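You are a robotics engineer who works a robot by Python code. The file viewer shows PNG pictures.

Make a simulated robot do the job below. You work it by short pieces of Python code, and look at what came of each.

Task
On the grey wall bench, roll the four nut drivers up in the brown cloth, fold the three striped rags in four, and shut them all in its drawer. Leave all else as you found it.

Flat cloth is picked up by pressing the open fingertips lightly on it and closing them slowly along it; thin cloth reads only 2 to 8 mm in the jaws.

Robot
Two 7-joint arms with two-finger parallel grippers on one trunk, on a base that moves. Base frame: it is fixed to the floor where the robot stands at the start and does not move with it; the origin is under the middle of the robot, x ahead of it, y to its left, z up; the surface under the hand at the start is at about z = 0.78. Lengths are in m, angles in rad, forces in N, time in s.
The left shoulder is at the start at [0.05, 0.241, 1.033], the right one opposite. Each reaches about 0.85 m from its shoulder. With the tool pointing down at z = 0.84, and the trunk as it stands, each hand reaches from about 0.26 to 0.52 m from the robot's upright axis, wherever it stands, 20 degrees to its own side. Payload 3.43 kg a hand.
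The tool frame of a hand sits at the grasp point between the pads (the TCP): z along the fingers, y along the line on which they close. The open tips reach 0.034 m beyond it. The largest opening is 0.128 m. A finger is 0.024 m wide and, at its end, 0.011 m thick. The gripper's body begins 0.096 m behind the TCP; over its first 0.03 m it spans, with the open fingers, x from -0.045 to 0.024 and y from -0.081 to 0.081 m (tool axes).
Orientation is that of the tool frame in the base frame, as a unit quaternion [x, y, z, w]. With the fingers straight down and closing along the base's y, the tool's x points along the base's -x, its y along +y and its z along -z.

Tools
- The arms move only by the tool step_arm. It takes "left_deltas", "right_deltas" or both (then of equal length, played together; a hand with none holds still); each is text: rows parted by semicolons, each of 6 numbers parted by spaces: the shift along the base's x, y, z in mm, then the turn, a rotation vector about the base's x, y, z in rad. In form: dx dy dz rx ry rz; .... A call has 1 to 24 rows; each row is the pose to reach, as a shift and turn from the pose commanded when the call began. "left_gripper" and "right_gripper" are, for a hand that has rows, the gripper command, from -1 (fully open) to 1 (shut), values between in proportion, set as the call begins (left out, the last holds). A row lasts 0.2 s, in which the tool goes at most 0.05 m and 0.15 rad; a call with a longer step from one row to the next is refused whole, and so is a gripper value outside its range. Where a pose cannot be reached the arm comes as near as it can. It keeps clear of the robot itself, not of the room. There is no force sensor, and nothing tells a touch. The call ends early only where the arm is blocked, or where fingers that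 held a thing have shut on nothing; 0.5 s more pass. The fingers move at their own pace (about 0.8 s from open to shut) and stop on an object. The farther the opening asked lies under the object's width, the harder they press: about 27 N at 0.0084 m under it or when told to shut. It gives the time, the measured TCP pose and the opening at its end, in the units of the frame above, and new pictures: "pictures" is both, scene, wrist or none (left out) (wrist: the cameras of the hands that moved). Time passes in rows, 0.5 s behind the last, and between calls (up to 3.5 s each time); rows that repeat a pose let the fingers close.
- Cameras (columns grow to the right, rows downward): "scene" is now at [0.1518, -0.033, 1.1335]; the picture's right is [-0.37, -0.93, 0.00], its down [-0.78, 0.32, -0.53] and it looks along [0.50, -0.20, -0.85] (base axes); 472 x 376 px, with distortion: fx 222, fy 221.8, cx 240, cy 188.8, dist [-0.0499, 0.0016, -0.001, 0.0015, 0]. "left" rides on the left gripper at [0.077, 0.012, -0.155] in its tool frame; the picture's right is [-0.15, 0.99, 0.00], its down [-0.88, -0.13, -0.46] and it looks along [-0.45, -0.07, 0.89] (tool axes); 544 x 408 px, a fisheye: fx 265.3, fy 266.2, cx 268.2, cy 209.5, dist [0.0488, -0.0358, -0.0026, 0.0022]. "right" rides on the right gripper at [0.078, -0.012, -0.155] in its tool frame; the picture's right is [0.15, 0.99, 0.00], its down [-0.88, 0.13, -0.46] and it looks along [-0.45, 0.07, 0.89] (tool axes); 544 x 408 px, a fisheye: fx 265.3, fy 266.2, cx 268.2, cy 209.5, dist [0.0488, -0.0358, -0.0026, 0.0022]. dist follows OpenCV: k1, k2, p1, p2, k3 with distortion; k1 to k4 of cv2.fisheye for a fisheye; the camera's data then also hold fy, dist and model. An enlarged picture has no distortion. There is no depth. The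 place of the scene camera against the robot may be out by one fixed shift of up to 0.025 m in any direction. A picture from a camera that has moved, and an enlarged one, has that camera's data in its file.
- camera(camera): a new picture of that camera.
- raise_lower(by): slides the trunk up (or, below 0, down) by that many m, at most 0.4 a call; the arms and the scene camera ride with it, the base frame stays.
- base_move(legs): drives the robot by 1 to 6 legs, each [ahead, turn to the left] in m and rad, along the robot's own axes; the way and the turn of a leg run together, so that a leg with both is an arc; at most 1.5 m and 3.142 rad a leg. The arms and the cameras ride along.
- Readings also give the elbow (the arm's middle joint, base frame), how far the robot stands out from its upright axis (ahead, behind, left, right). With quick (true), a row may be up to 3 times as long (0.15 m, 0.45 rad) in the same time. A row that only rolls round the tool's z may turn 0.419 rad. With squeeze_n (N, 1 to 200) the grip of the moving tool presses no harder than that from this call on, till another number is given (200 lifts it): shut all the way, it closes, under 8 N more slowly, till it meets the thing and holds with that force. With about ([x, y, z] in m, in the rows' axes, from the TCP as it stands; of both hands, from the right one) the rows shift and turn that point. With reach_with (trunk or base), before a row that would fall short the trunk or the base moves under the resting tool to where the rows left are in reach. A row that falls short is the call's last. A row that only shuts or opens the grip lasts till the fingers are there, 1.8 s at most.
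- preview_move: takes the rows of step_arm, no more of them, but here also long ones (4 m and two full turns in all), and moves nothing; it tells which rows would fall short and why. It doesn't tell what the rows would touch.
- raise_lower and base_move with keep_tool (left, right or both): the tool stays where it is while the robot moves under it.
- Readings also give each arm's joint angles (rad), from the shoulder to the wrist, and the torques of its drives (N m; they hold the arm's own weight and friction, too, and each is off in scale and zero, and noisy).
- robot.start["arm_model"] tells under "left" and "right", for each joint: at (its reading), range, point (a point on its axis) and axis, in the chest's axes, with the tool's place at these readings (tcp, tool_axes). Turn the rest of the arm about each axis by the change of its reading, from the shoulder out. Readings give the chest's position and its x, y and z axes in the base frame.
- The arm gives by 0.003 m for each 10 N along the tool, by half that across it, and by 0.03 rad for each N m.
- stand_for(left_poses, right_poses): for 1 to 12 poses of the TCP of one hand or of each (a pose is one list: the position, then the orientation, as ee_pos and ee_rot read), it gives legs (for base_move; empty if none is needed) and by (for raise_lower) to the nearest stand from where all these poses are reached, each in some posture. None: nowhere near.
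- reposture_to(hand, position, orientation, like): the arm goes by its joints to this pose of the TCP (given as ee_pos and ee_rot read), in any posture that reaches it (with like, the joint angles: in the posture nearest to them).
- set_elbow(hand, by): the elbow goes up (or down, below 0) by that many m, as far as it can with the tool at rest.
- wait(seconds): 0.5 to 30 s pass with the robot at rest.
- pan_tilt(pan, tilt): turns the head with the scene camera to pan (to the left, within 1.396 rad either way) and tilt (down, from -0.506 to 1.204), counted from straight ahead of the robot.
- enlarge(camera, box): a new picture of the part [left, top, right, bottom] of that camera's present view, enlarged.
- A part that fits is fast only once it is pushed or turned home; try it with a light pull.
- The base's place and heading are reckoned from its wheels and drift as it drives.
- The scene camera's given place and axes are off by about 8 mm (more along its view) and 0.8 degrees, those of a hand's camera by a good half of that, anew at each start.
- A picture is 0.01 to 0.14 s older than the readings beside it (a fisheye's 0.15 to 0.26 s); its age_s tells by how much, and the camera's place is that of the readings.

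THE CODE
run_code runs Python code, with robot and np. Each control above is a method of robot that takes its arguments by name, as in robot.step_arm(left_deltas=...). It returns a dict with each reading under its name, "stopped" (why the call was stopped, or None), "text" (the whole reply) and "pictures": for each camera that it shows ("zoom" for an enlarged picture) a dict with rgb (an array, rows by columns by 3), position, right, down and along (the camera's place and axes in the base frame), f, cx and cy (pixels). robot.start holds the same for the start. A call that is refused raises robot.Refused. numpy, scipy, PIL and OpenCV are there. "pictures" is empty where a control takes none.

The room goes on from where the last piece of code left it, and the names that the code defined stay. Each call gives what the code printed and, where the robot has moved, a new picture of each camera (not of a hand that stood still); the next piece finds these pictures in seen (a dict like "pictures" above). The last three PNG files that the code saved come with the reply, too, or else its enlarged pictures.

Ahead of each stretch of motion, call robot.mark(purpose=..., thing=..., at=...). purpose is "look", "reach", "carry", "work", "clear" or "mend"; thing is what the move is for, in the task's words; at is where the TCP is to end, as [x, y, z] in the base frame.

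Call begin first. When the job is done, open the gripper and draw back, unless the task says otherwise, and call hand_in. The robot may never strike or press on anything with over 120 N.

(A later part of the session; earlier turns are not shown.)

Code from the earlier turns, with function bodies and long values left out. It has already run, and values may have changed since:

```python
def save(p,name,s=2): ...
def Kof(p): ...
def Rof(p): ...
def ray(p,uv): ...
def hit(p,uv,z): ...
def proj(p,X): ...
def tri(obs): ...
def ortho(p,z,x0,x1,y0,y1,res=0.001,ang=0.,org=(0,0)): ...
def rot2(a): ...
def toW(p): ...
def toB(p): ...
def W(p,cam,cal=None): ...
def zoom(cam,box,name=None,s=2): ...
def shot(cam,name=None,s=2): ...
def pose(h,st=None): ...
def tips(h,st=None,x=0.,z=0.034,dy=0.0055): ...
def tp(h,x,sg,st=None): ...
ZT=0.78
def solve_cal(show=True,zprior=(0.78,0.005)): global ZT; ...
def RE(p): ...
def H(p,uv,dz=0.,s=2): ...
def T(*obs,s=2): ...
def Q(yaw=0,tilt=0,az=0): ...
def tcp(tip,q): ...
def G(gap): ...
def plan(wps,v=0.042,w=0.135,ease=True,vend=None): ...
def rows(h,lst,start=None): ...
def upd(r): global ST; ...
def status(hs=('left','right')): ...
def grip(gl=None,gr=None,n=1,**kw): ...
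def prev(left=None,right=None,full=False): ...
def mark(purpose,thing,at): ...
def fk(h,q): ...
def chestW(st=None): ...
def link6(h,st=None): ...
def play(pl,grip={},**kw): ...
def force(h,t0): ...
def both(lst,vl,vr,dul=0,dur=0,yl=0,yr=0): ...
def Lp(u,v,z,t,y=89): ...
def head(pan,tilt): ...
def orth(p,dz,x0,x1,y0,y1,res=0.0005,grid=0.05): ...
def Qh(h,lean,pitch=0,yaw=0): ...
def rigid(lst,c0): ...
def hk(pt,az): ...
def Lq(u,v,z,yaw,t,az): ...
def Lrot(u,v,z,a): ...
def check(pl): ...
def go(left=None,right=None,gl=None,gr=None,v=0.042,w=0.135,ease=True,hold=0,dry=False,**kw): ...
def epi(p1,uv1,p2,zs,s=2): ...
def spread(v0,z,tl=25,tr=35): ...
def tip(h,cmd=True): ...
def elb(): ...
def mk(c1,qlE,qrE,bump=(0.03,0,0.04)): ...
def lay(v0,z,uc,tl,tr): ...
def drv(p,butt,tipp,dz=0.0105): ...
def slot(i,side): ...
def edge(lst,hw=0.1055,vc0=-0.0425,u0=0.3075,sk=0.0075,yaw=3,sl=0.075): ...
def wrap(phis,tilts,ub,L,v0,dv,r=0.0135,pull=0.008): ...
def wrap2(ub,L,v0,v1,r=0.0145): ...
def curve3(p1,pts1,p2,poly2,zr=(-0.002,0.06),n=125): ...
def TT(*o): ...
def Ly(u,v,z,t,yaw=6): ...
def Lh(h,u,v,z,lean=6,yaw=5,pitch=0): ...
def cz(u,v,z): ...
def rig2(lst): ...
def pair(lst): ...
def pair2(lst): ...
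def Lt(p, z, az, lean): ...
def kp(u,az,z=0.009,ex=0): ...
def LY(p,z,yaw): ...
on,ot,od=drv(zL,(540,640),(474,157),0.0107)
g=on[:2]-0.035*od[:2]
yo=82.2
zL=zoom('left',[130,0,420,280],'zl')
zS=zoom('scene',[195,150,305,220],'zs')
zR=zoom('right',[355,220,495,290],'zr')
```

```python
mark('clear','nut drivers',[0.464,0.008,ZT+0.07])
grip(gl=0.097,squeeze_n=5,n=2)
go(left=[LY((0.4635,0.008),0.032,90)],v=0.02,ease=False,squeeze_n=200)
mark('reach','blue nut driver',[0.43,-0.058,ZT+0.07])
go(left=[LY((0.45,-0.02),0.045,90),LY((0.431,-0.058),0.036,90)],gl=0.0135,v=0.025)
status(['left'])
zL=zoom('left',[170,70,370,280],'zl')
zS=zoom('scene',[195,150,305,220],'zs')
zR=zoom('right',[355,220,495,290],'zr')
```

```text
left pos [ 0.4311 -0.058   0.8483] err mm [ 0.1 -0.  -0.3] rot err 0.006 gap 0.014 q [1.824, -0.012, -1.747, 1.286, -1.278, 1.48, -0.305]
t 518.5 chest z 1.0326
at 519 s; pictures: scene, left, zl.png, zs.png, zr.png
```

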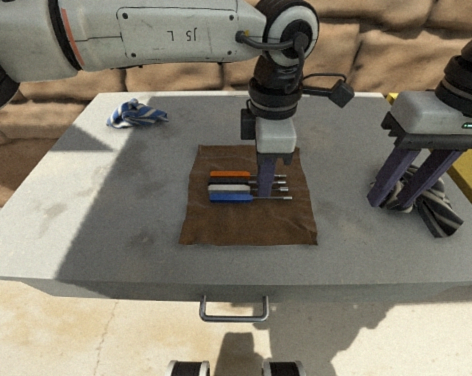

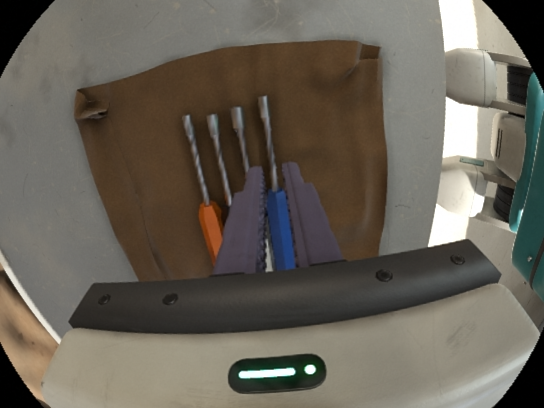

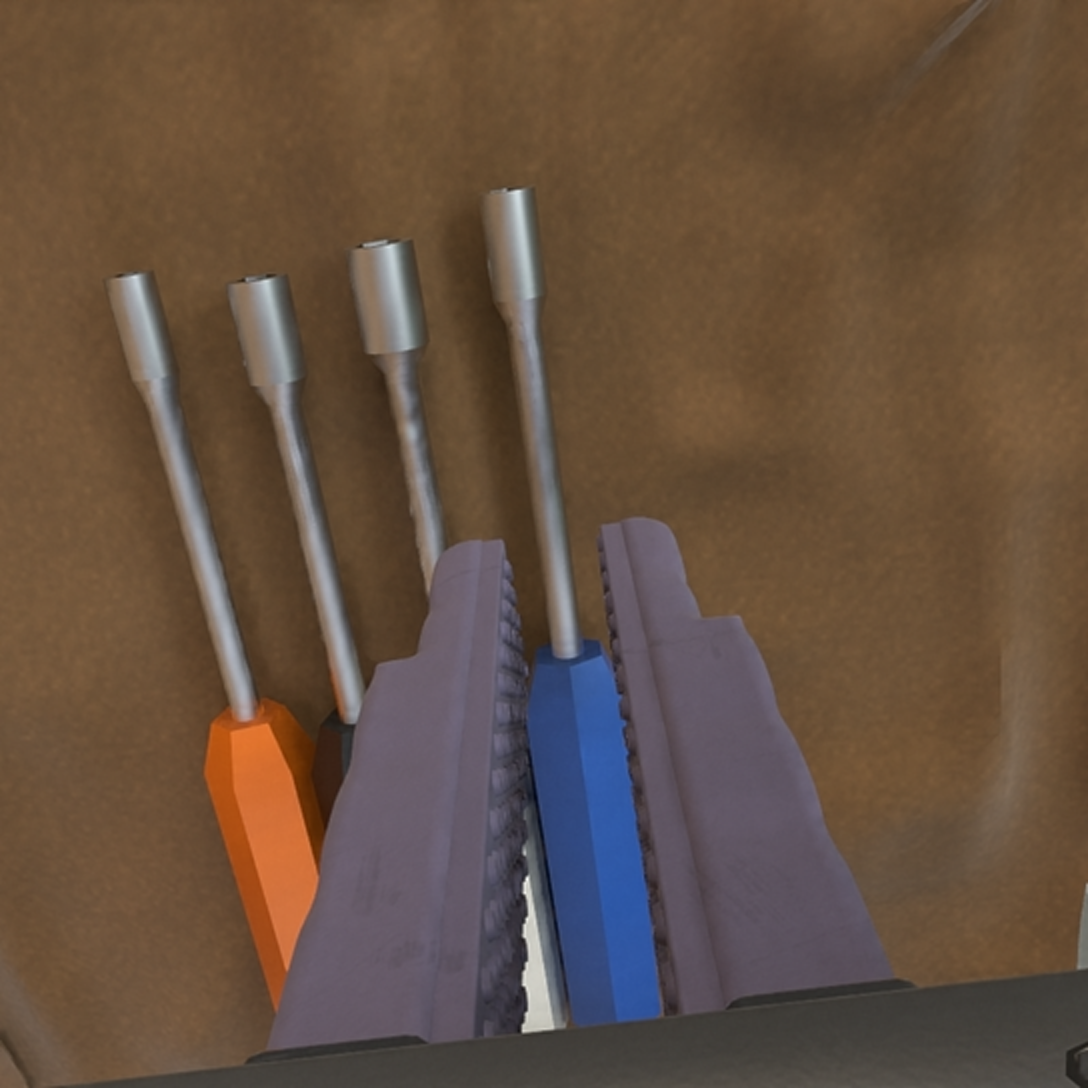

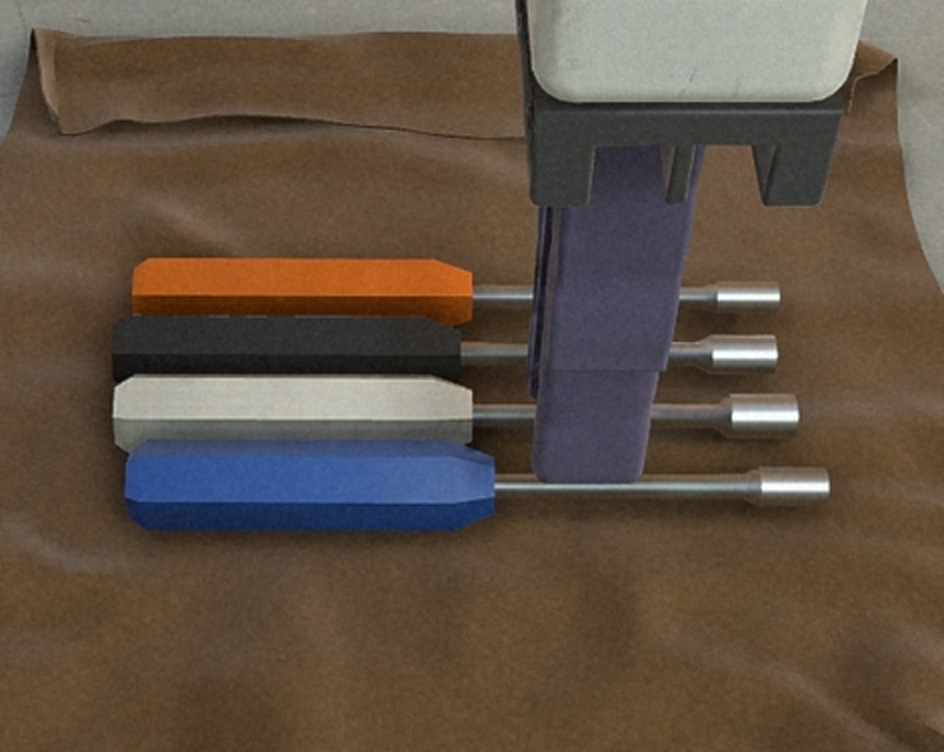

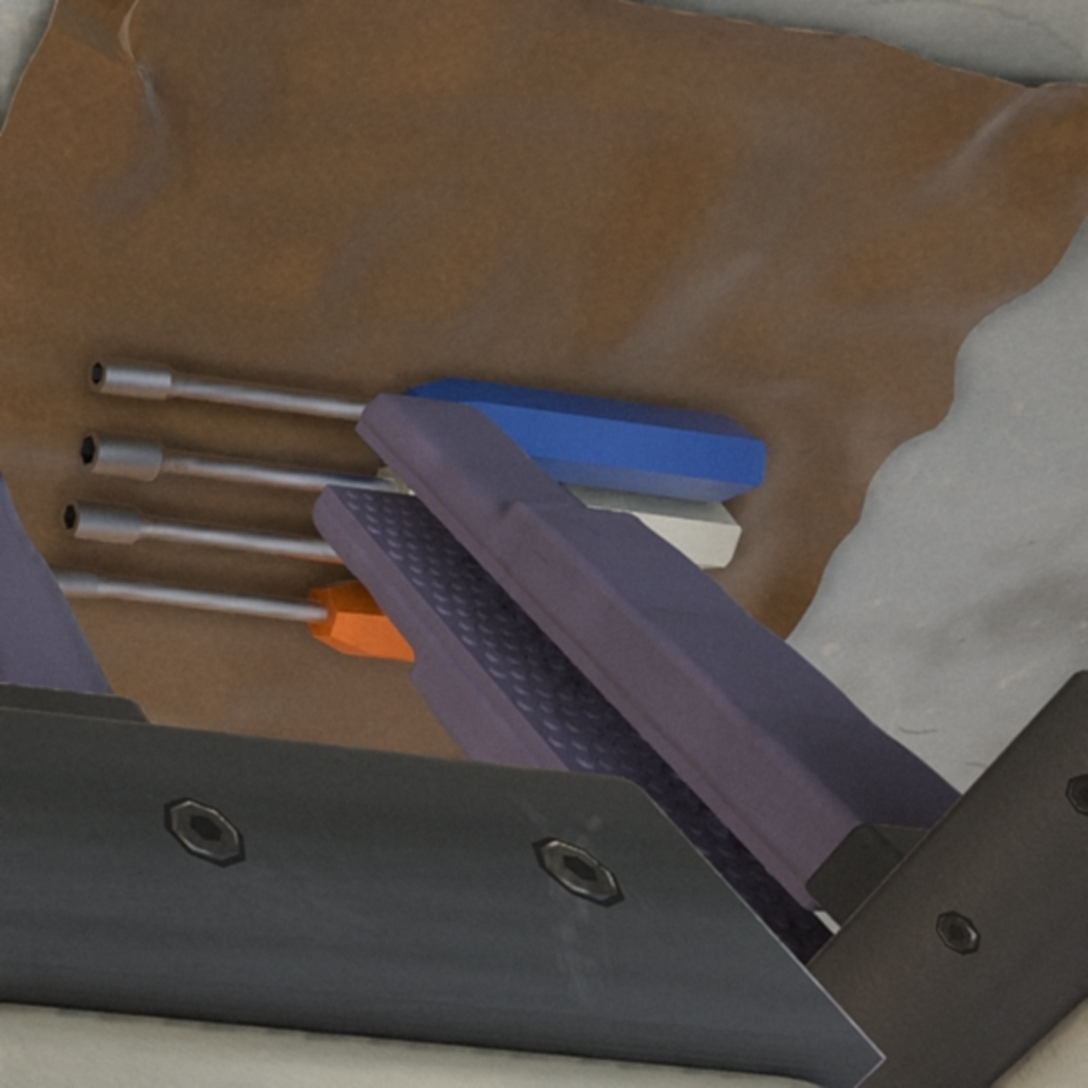

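```python
bn,bt,bd=drv(zL,(566,655),(508,191),0.011)
print(H(zL,(430,590),0.012), 'finger edges',H(zL,(504,541),0.036),H(zL,(602,525),0.036))
```

```text
butt [ 0.4328 -0.0354  0.7896] tip [ 0.4315 -0.1156  0.7896] L 0.080 az -90.9
[[ 0.4555 -0.0521  0.7906]] finger edges [[ 0.4391 -0.0672  0.8146]] [[ 0.4235 -0.0676  0.8146]]
at 519 s; pictures: none, as the robot has not moved
```

```python
mark('reach','blue nut driver',[0.431,-0.057,ZT+0.04])
go(left=[LY((0.4308,-0.0572),0.018,89.3),LY((0.4308,-0.0572),0.0052,89.3)],v=[0.02,0.01])
grip(gl=0,squeeze_n=200)
status(['left'])
mark('carry','blue nut driver',[0.44,-0.05,ZT+0.075])
go(left=[LY((0.425,-0.057),0.008,89.5),LY((0.424,-0.055),0.022,90),LY((0.432,-0.051),0.04,90)],v=[0.005,0.01,0.015])
status(['left'])
zL=zoom('left',[170,70,370,280],'zl')
zS=zoom('scene',[195,150,305,220],'zs')
zR=zoom('right',[355,220,495,290],'zr')
```

```text
left pos [ 0.4307 -0.057   0.8176] err mm [-0.1  0.2 -0.2] rot err 0.003 gap 0.0061 q [1.775, -0.009, -1.778, 1.304, -1.316, 1.431, -0.312]
t 525.0 chest z 1.0326
left pos [ 0.4315 -0.0509  0.8529] err mm [-0.5  0.1  0.3] rot err 0.008 gap 0.0061 q [1.829, 0.012, -1.737, 1.307, -1.278, 1.489, -0.318]
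t 526.6 chest z 1.0326
at 527 s; pictures: scene, left, zl.png, zs.png, zr.png
```

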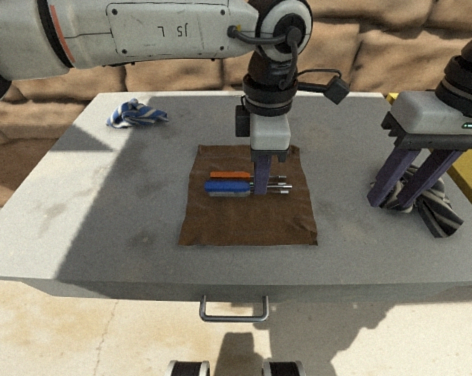

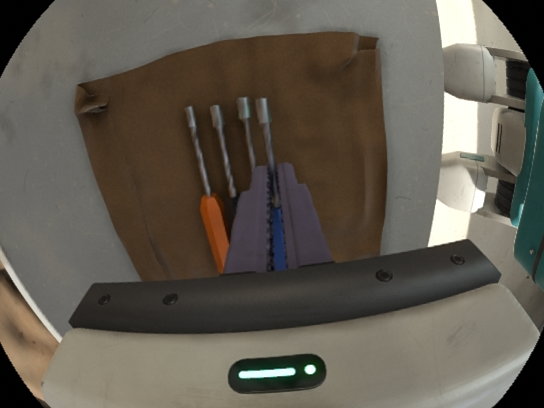

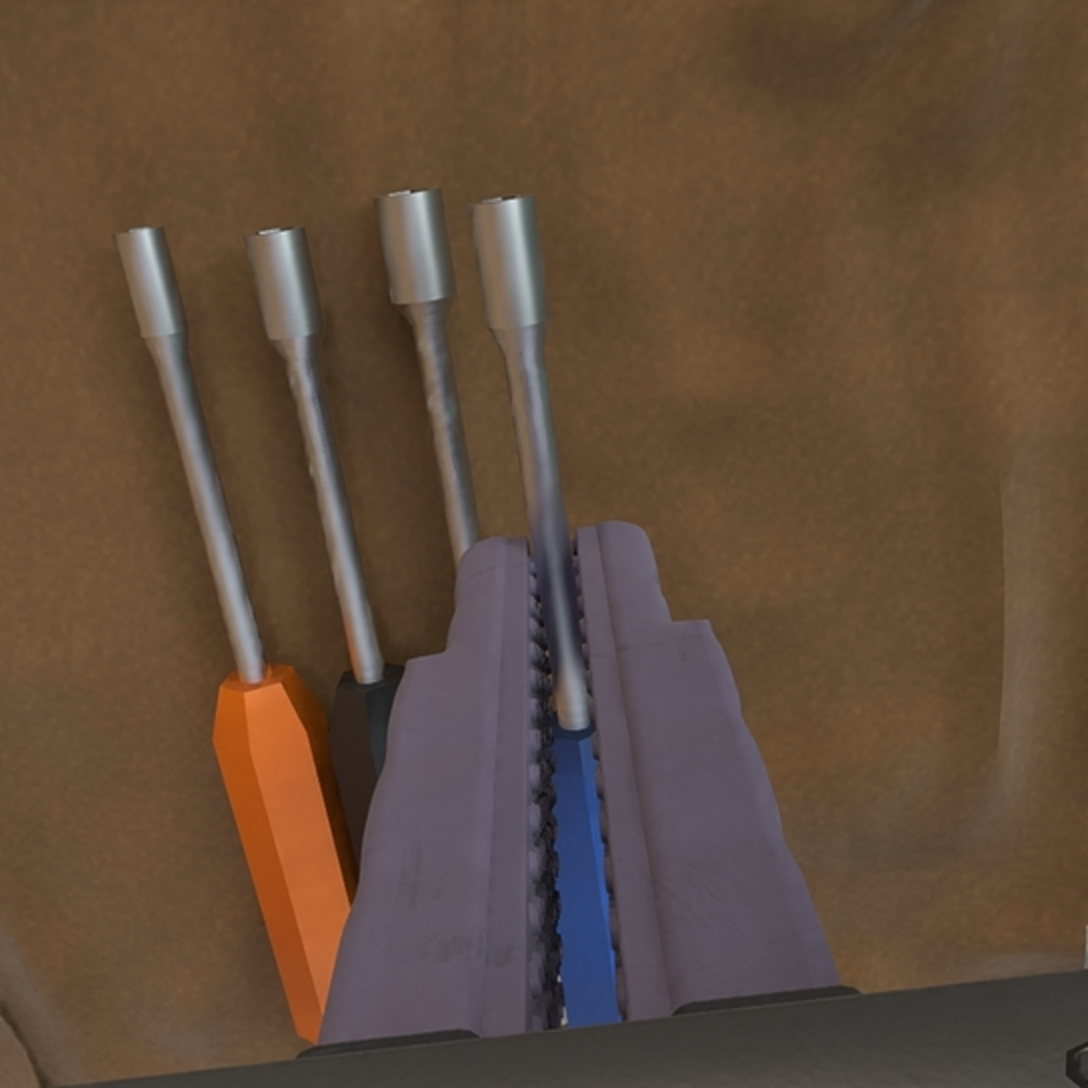

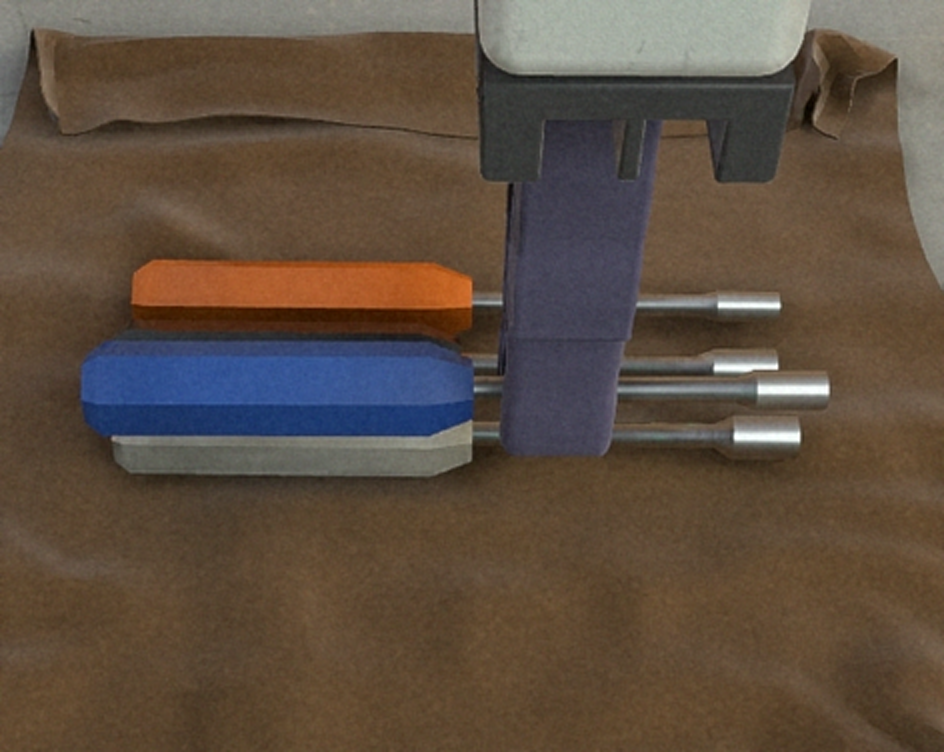

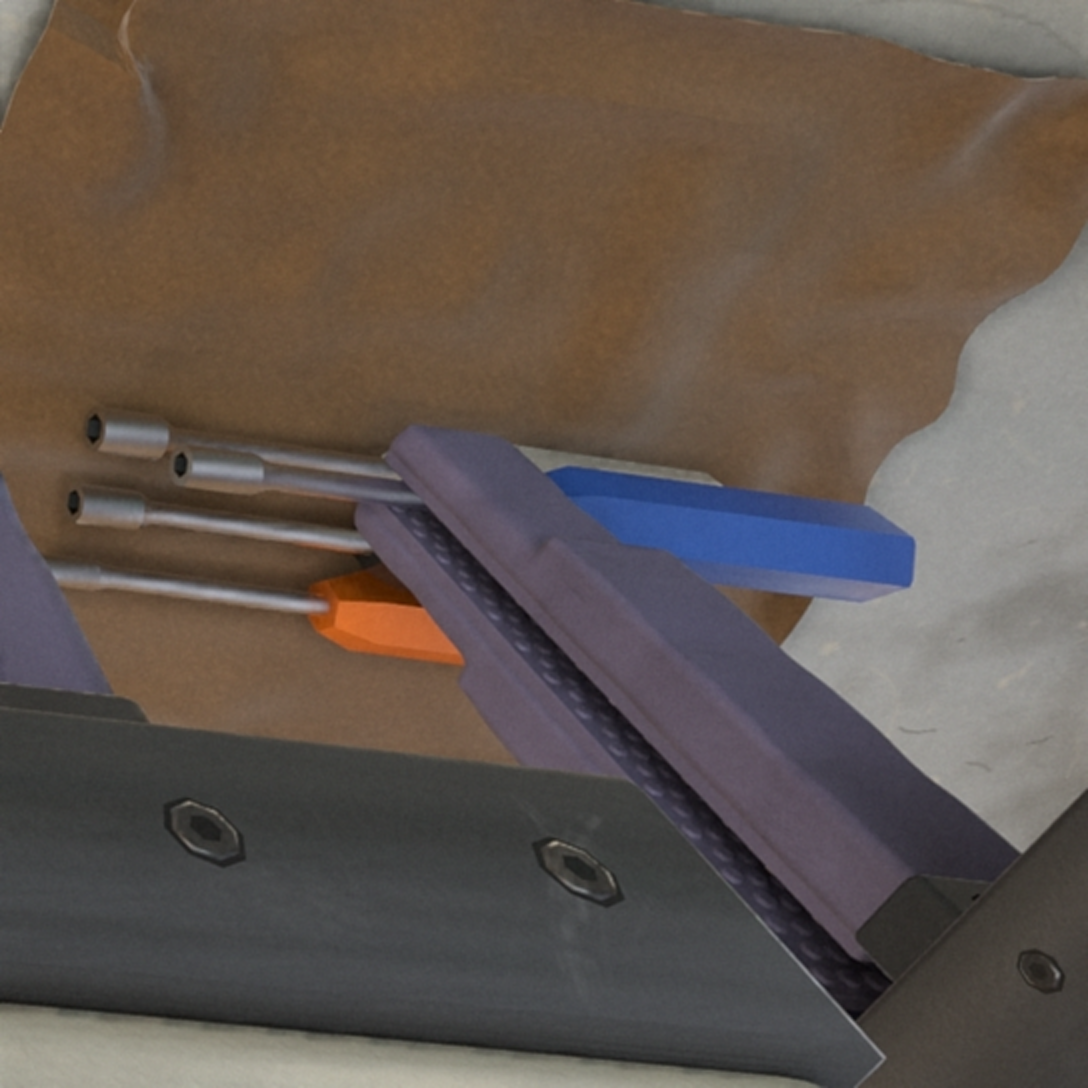

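```python
for n,a,b_,c in [('blue tip',(503,198),(830,389),(181,465)),('white tip',(408,192),(801,436),(95,429)),('black tip',(274,231),(778,363),(75,503)),('orange tip',(139,231),(780,304),None),('blue neck',(574,727),(473,387),None),('black neck',(370,680),(460,364),None),('orange neck',(252,680),(472,302),(328,606))]:
    o=[(zL,a),(zS,b_)]+([(zR,c)] if c else [])
    print(n,TT(*o),'LS',TT((zL,a),(zS,b_))[0])
print('blue butt',TT((zS,(82,385)),(zR,(910,560))))
print('white neck',H(zS,(472,434),0.0117),'butt',H(zS,(112,436),0.0117),'tip',H(zS,(801,436),0.0117))
print('white shaft L',H(zL,(463,540),0.0117),H(zL,(408,192),0.0117))
print(tip('left')-[0,0,ZT])
```

```text
blue tip (array([ 0.4318, -0.1117,  0.0459]), array([2.1, 1.1, 1.2])) LS [ 0.4308 -0.111   0.0479]
white tip (array([ 0.4474, -0.1126,  0.0109]), array([2. , 1.4, 0.7])) LS [ 0.4466 -0.1122  0.0126]
black tip (array([ 0.47  , -0.1102,  0.0118]), array([1.9, 1.2, 1. ])) LS [ 0.4688 -0.1096  0.0146]
orange tip (array([ 0.4903, -0.1129,  0.0138]), array([1.4, 1.4])) LS [ 0.4903 -0.1129  0.0138]
blue neck (array([ 0.4322, -0.0308,  0.0478]), array([1.2, 1.2])) LS [ 0.4322 -0.0308  0.0478]
black neck (array([ 0.4704, -0.0295,  0.0135]), array([1.4, 1.4])) LS [ 0.4704 -0.0295  0.0135]
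orange neck (array([ 0.4929, -0.033 ,  0.0123]), array([2. , 1.4, 0.6])) LS [ 0.4925 -0.033   0.0135]
blue butt (array([0.4309, 0.0567, 0.0494]), array([0.2, 0.2]))
white neck [[ 0.4475 -0.033   0.7903]] butt [[0.4472 0.0558 0.7903]] tip [[ 0.4466 -0.1138  0.7903]]
white shaft L [[ 0.449  -0.0522  0.7903]] [[ 0.4473 -0.1107  0.7903]]
[ 0.432 -0.051  0.04 ]
at 527 s; pictures: none, as the robot has not moved
```

```python
mark('carry','blue nut driver',[0.4477,-0.051,ZT+0.059])
go(left=[LY((0.4465,-0.051),0.034,90),LY((0.4477,-0.051),0.028,90),LY((0.4477,-0.051),0.0246,90)],v=[0.01,0.005,0.003])
mark('clear','blue nut driver',[0.4477,-0.051,ZT+0.085])
grip(gl=0.0138)
go(left=[LY((0.4477,-0.051),0.048,90)],v=0.012,ease=False)
mark('reach','orange nut driver',[0.494,-0.053,ZT+0.07])
go(left=[LY((0.482,-0.053),0.05,90),LY((0.4935,-0.053),0.036,89)],v=0.02)
status(['left'])
zL=zoom('left',[210,70,410,280],'zl')
zS=zoom('scene',[195,150,305,220],'zs')
zR=zoom('right',[355,220,495,290],'zr')
```

```text
left pos [ 0.4932 -0.0534  0.8487] err mm [-0.3 -0.4  0.1] rot err 0.003 gap 0.014 q [1.773, -0.099, -1.745, 0.951, -1.297, 1.536, -0.56]
t 530.8 chest z 1.0326
at 531 s; pictures: scene, left, zl.png, zs.png, zr.png
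```

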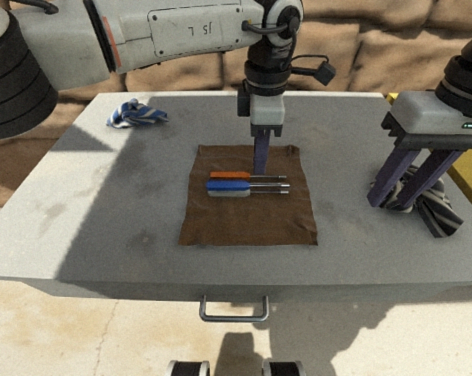

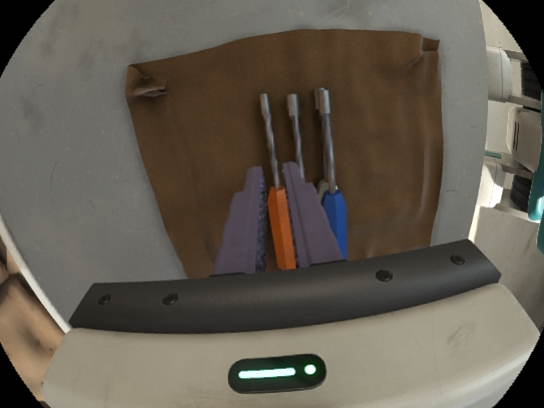

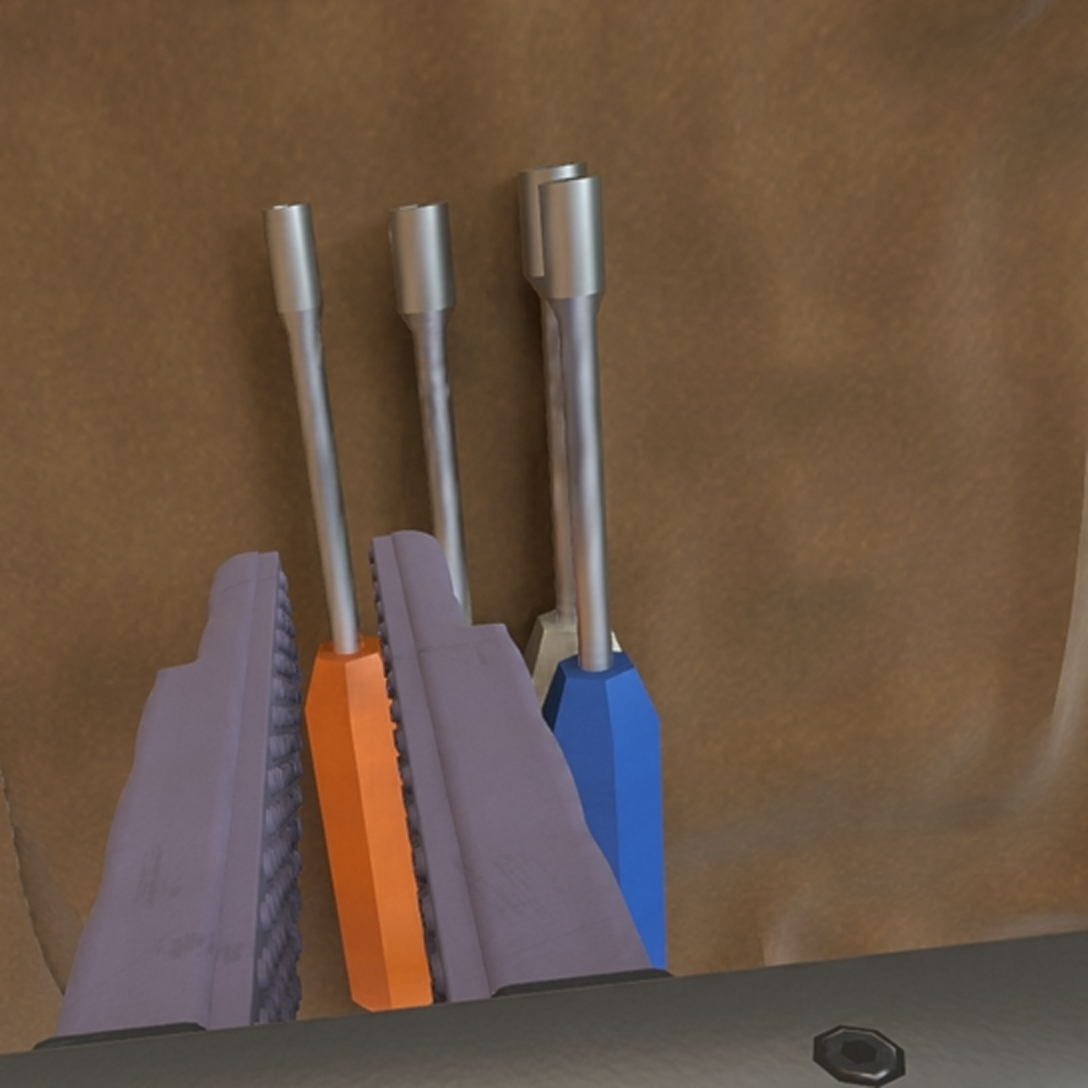

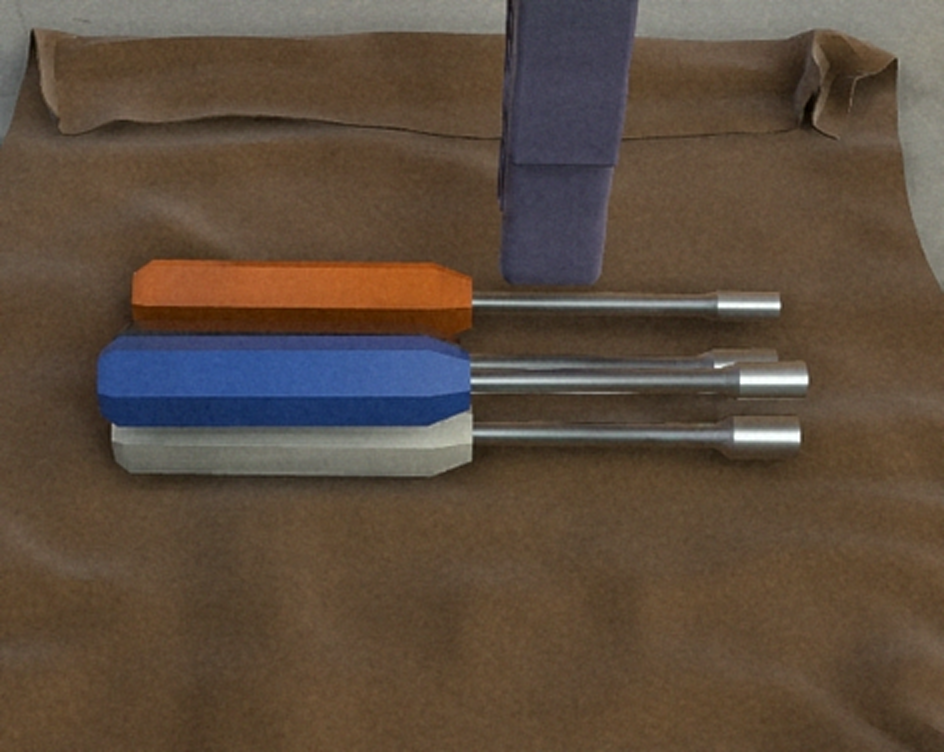

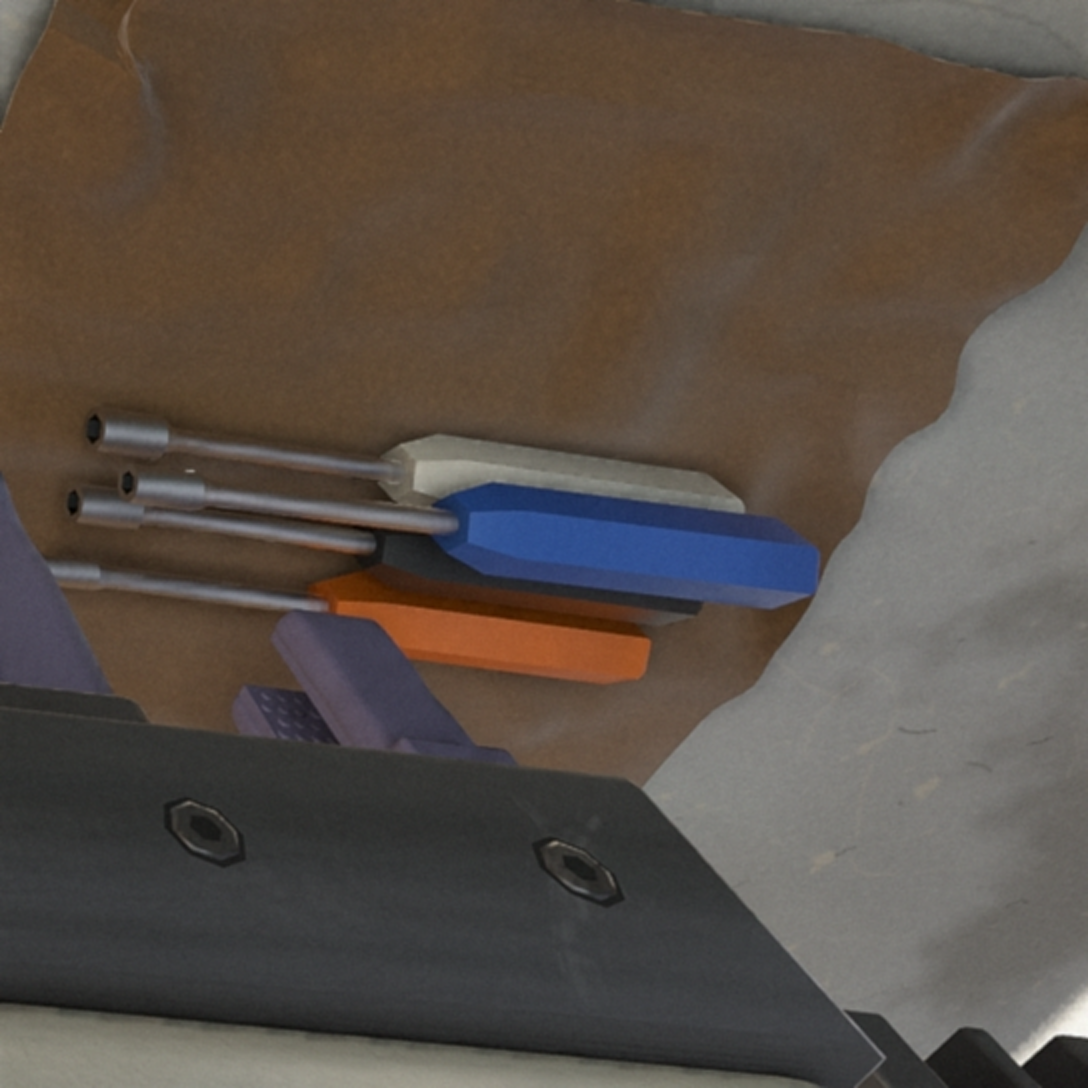

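```python
on,ot,od=drv(zL,(345,650),(286,207),0.0125)
print('black shaft',H(zL,(455,580),0.012),H(zL,(418,207),0.012))
print('blue',H(zL,(596,668),0.032),H(zL,(569,180),0.032),'white',H(zL,(566,618),0.0115),H(zL,(552,167),0.0115))
z2=zoom('left',[250,185,320,275],'z2')
z3=zoom('scene',[204,166,234,200],'z3')
print('cam',z2['position'],z3['position'])
```

```text
butt [ 0.4936 -0.0335  0.7911] tip [ 0.4915 -0.1131  0.7911] L 0.080 az -91.6
black shaft [[ 0.4709 -0.0442  0.7906]] [[ 0.4701 -0.1095  0.7906]]
blue [[ 0.4492 -0.0311  0.8106]] [[ 0.4492 -0.1108  0.8106]] white [[ 0.4504 -0.0327  0.7901]] [[ 0.4479 -0.1118  0.7901]]
cam [ 0.4863 -0.1237  1.0015] [ 0.1473 -0.014   1.1487]
at 531 s; pictures: z2.png, z3.png
```

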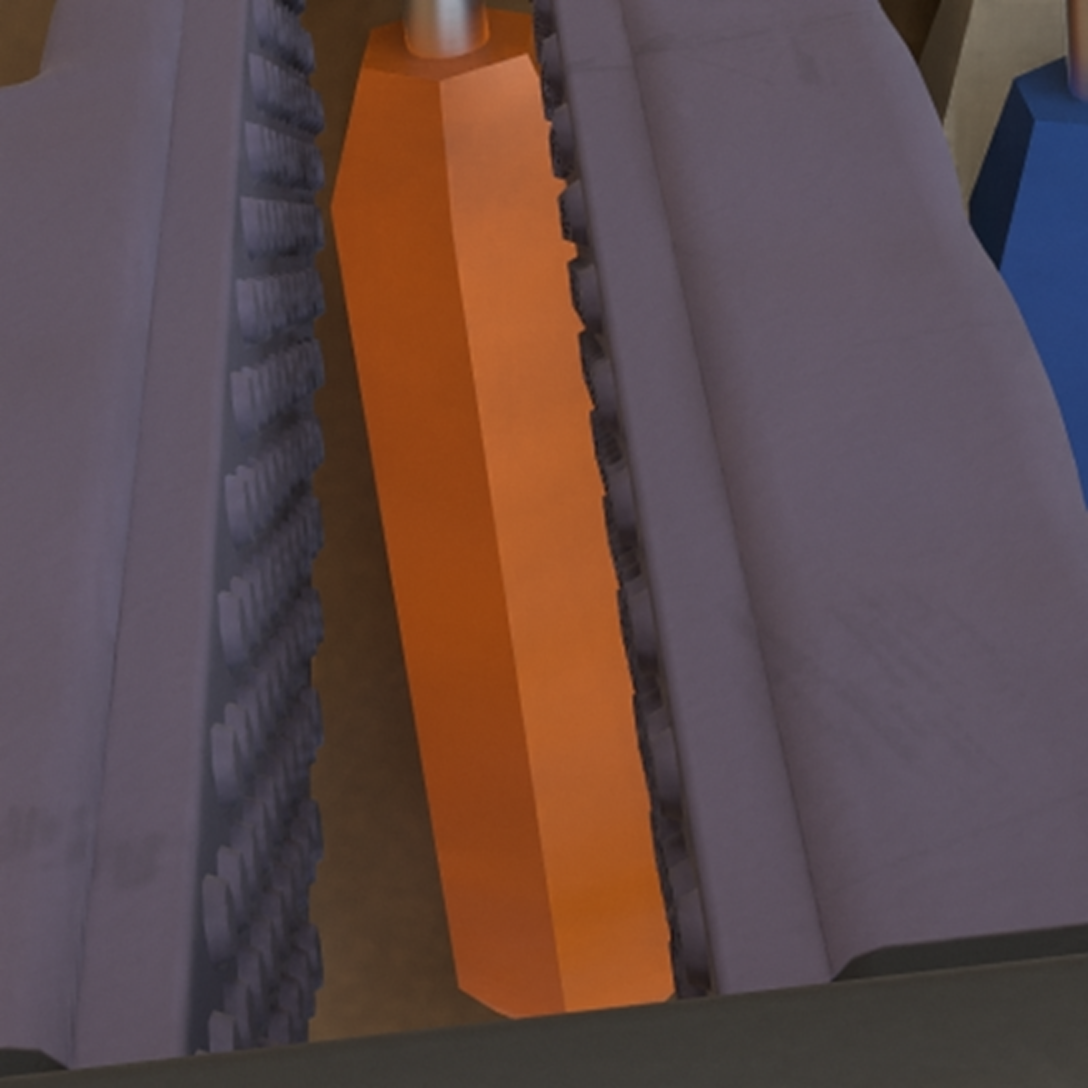

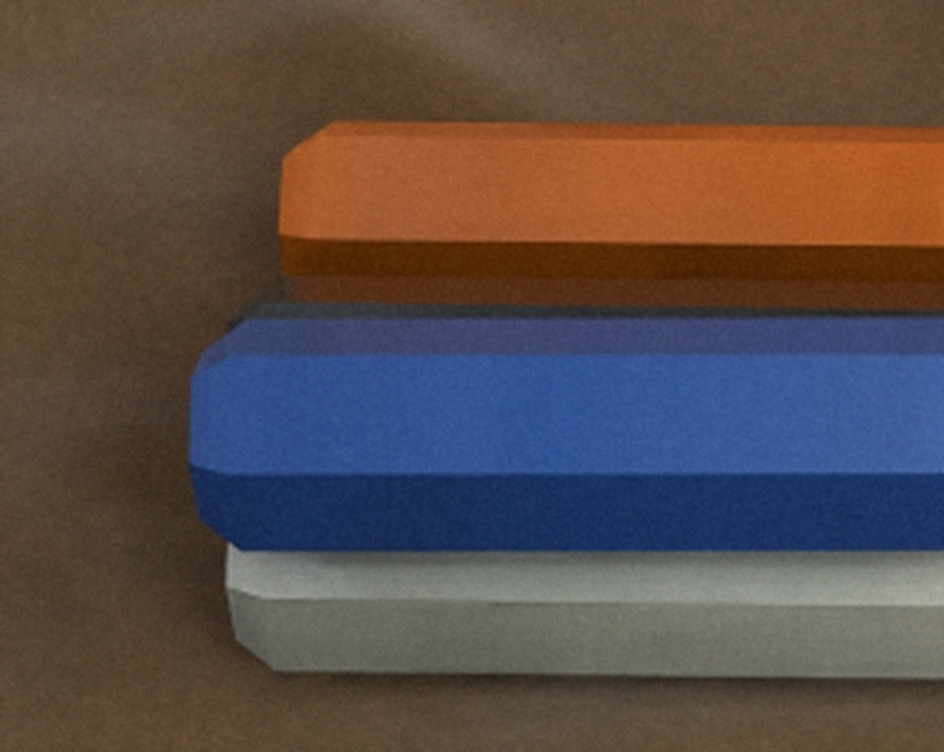

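```python
mark('reach','orange nut driver',[0.494,-0.0535,ZT+0.04])
go(left=[LY((0.4942,-0.0537),0.018,88.6),LY((0.4942,-0.0537),0.0058,88.6)],v=[0.02,0.01])
grip(gl=0)
status(['left'])
mark('carry','orange nut driver',[0.476,-0.049,ZT+0.064])
go(left=[LY((0.499,-0.053),0.009,89),LY((0.498,-0.051),0.026,89.6),LY((0.488,-0.049),0.033,89.6),LY((0.4765,-0.049),0.031,89.6)],v=[0.005,0.01,0.01,0.007])
status(['left'])
zL=zoom('left',[210,70,410,280],'zl')
zS=zoom('scene',[195,150,305,220],'zs')
zR=zoom('right',[355,220,495,290],'zr')
```

```text
left pos [ 0.4939 -0.0534  0.8178] err mm [-0.3  0.3 -0.6] rot err 0.003 gap 0.005 q [1.723, -0.098, -1.77, 0.965, -1.326, 1.485, -0.56]
t 532.8 chest z 1.0326
left pos [ 0.4768 -0.0489  0.8436] err mm [0.3 0.1 0. ] rot err 0.002 gap 0.005 q [1.796, -0.049, -1.768, 1.08, -1.276, 1.497, -0.483]
t 534.6 chest z 1.031
at 535 s; pictures: scene, left, zl.png, zs.png, zr.png
```

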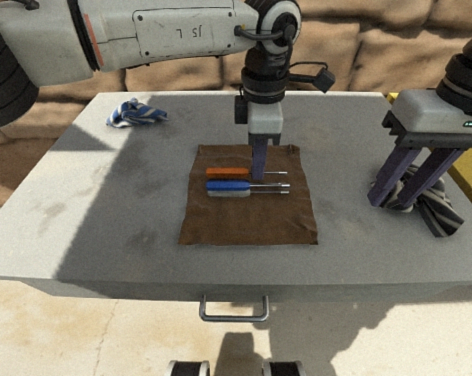

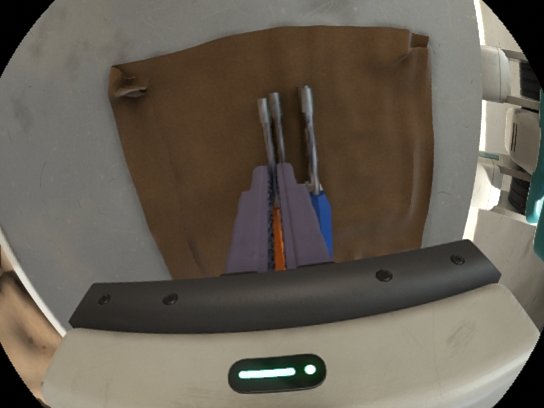

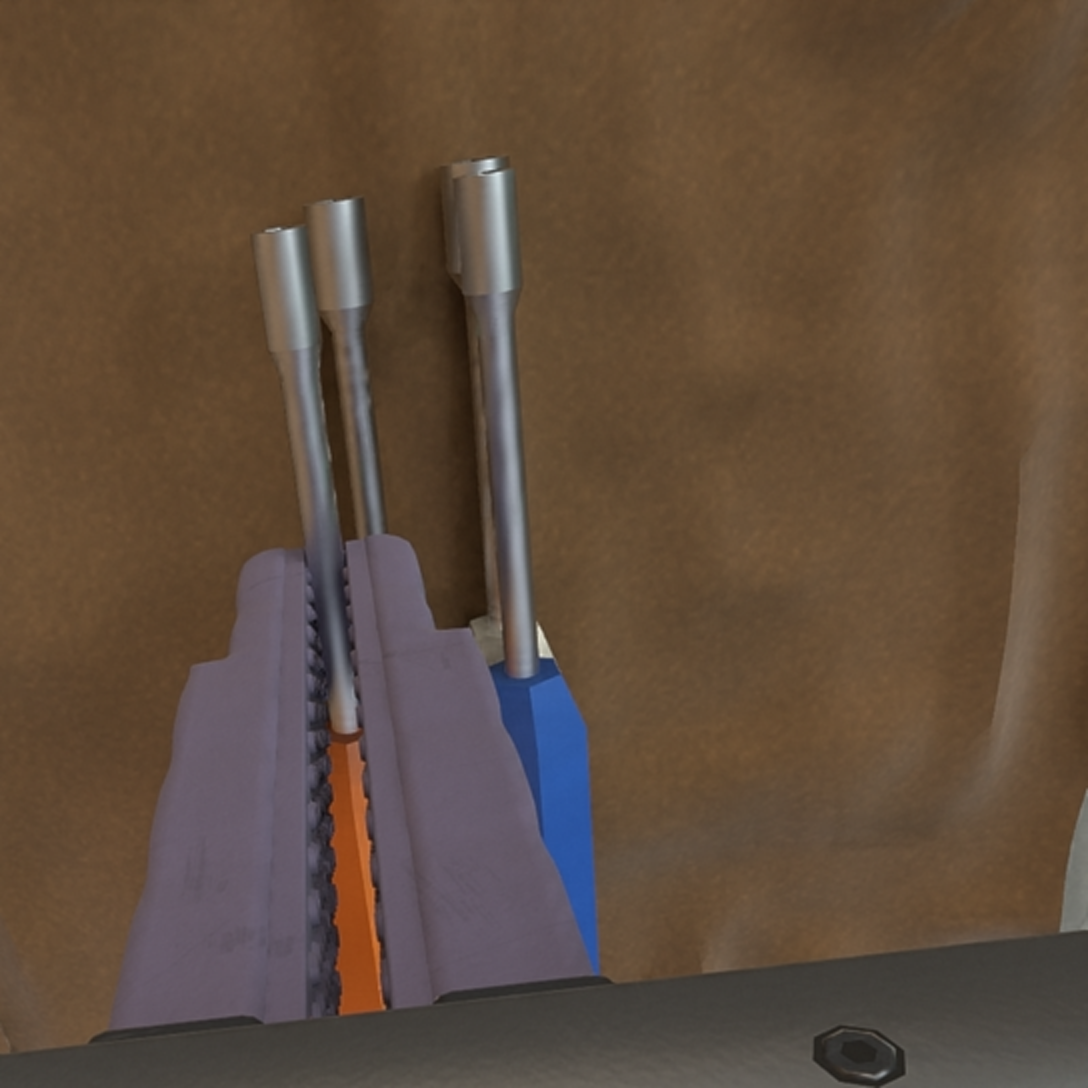

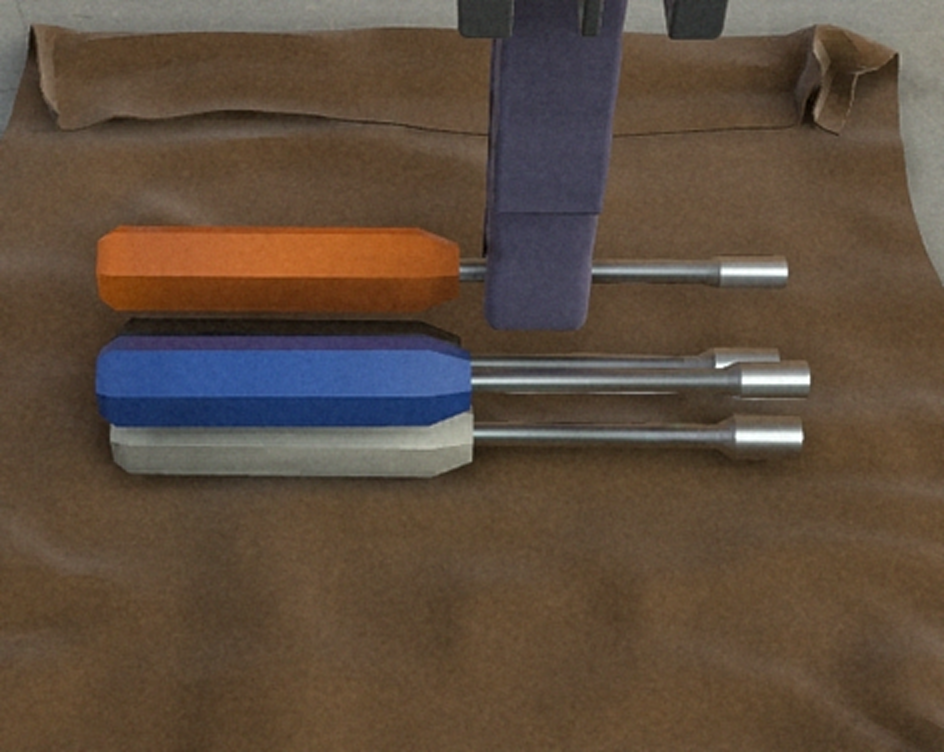

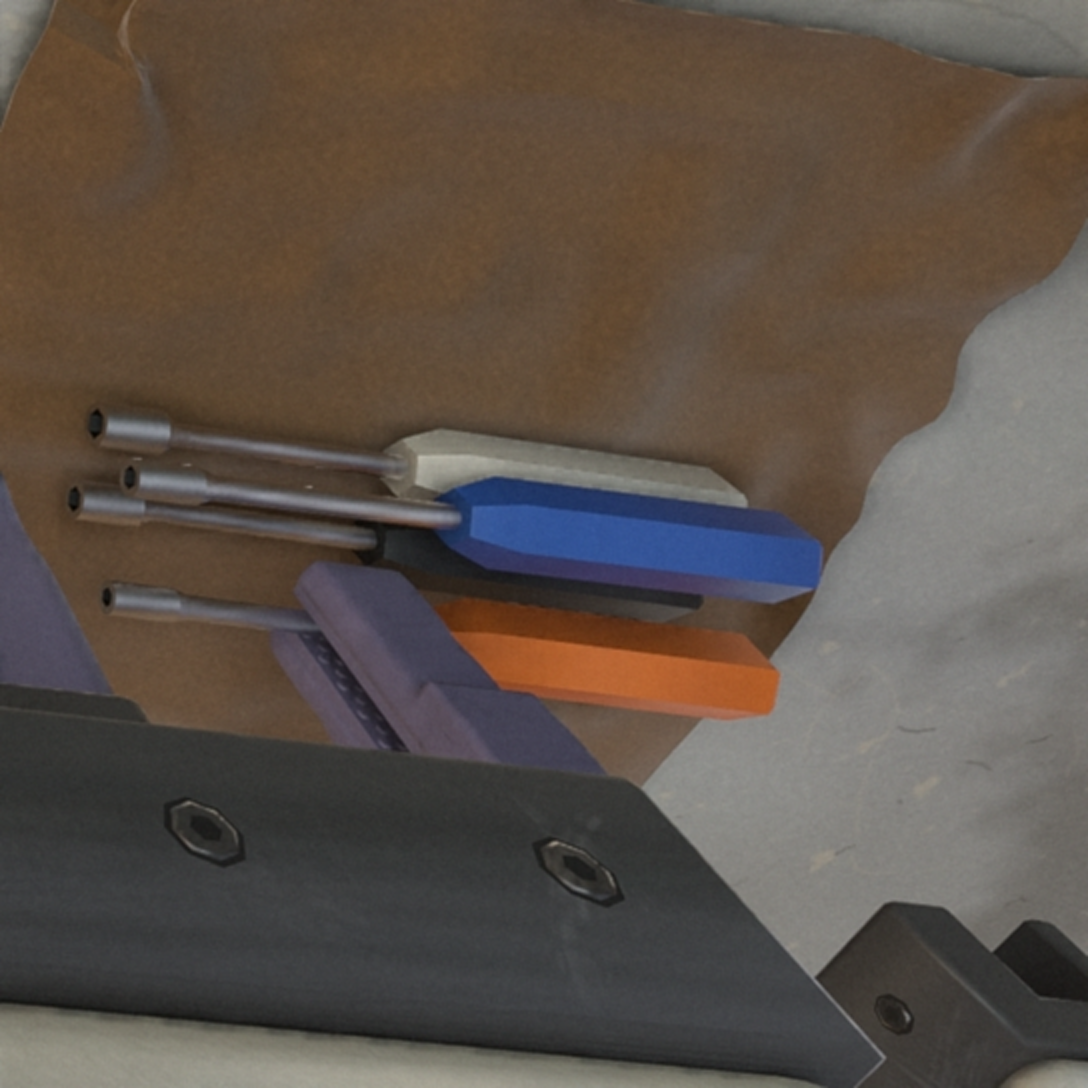

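```python
for n,a,b_,c in [('blue tip',(483,172),(810,378),(131,479)),('white tip',(474,161),(803,436),(97,424)),('black tip',(333,201),(779,362),(75,498)),('orange tip',(278,231),(788,271),(108,598)),('blue neck',(523,675),(471,381),(460,517)),('orange neck',(345,730),(459,270),None)]:
    o=[(zL,a),(zS,b_)]+([(zR,c)] if c else [])
    print(n,TT(*o),'LS',TT((zL,a),(zS,b_))[0])
print('orange butt',TT((zS,(97,266)),(zR,(775,688))),'blue butt',TT((zS,(96,381)),(zR,(820,565))))
print('black shaft',H(zL,(373,530),0.0118),'R',H(zR,(373,540),0.0118))
```

```text
blue tip (array([ 0.4469, -0.1117,  0.0314]), array([1.8, 0.8, 1.1])) LS [ 0.4462 -0.1112  0.0323]
white tip (array([ 0.4455, -0.1128,  0.0116]), array([1.9, 1.1, 1. ])) LS [ 0.4449 -0.1122  0.0126]
black tip (array([ 0.4686, -0.1104,  0.0119]), array([1.8, 0.9, 1.3])) LS [ 0.4678 -0.1097  0.0141]
orange tip (array([ 0.4769, -0.1093,  0.0377]), array([2. , 1.3, 1.1])) LS [ 0.4761 -0.1088  0.0384]
blue neck (array([ 0.4464, -0.0314,  0.0318]), array([1.1, 0.9, 0.4])) LS [ 0.4461 -0.0312  0.0321]
orange neck (array([ 0.4777, -0.0288,  0.038 ]), array([1.3, 1.3])) LS [ 0.4777 -0.0288  0.038 ]
orange butt (array([0.4767, 0.0588, 0.0417]), array([1.4, 1.4])) blue butt (array([0.4443, 0.0565, 0.0352]), array([0.9, 0.9]))
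black shaft [[ 0.4688 -0.0537  0.7904]] R [[ 0.4701 -0.0308  0.7904]]
at 535 s; pictures: none, as the robot has not moved
```

```python
mark('carry','orange nut driver',[0.4706,-0.0495,ZT+0.059])
go(left=[LY((0.4715,-0.0495),0.0285,89.8),LY((0.4705,-0.0495),0.0254,89.8)],v=[0.004,0.002])
mark('clear','orange nut driver',[0.4705,-0.0495,ZT+0.09])
grip(gl=0.0132)
go(left=[LY((0.4708,-0.0495),0.045,89.8),LY((0.468,-0.04),0.066,88)],v=[0.012,0.025])
status(['left'])
zL=zoom('left',[210,70,410,280],'zl')
zS=zoom('scene',[195,150,305,220],'zs')
zR=zoom('right',[355,220,495,290],'zr')
```

```text
left pos [ 0.4684 -0.0393  0.8785] err mm [ 0.4  0.7 -0.1] rot err 0.005 gap 0.0133 q [1.854, -0.003, -1.728, 1.14, -1.25, 1.548, -0.49]
t 538.0 chest z 1.031
at 538 s; pictures: scene, left, zl.png, zs.png, zr.png
```

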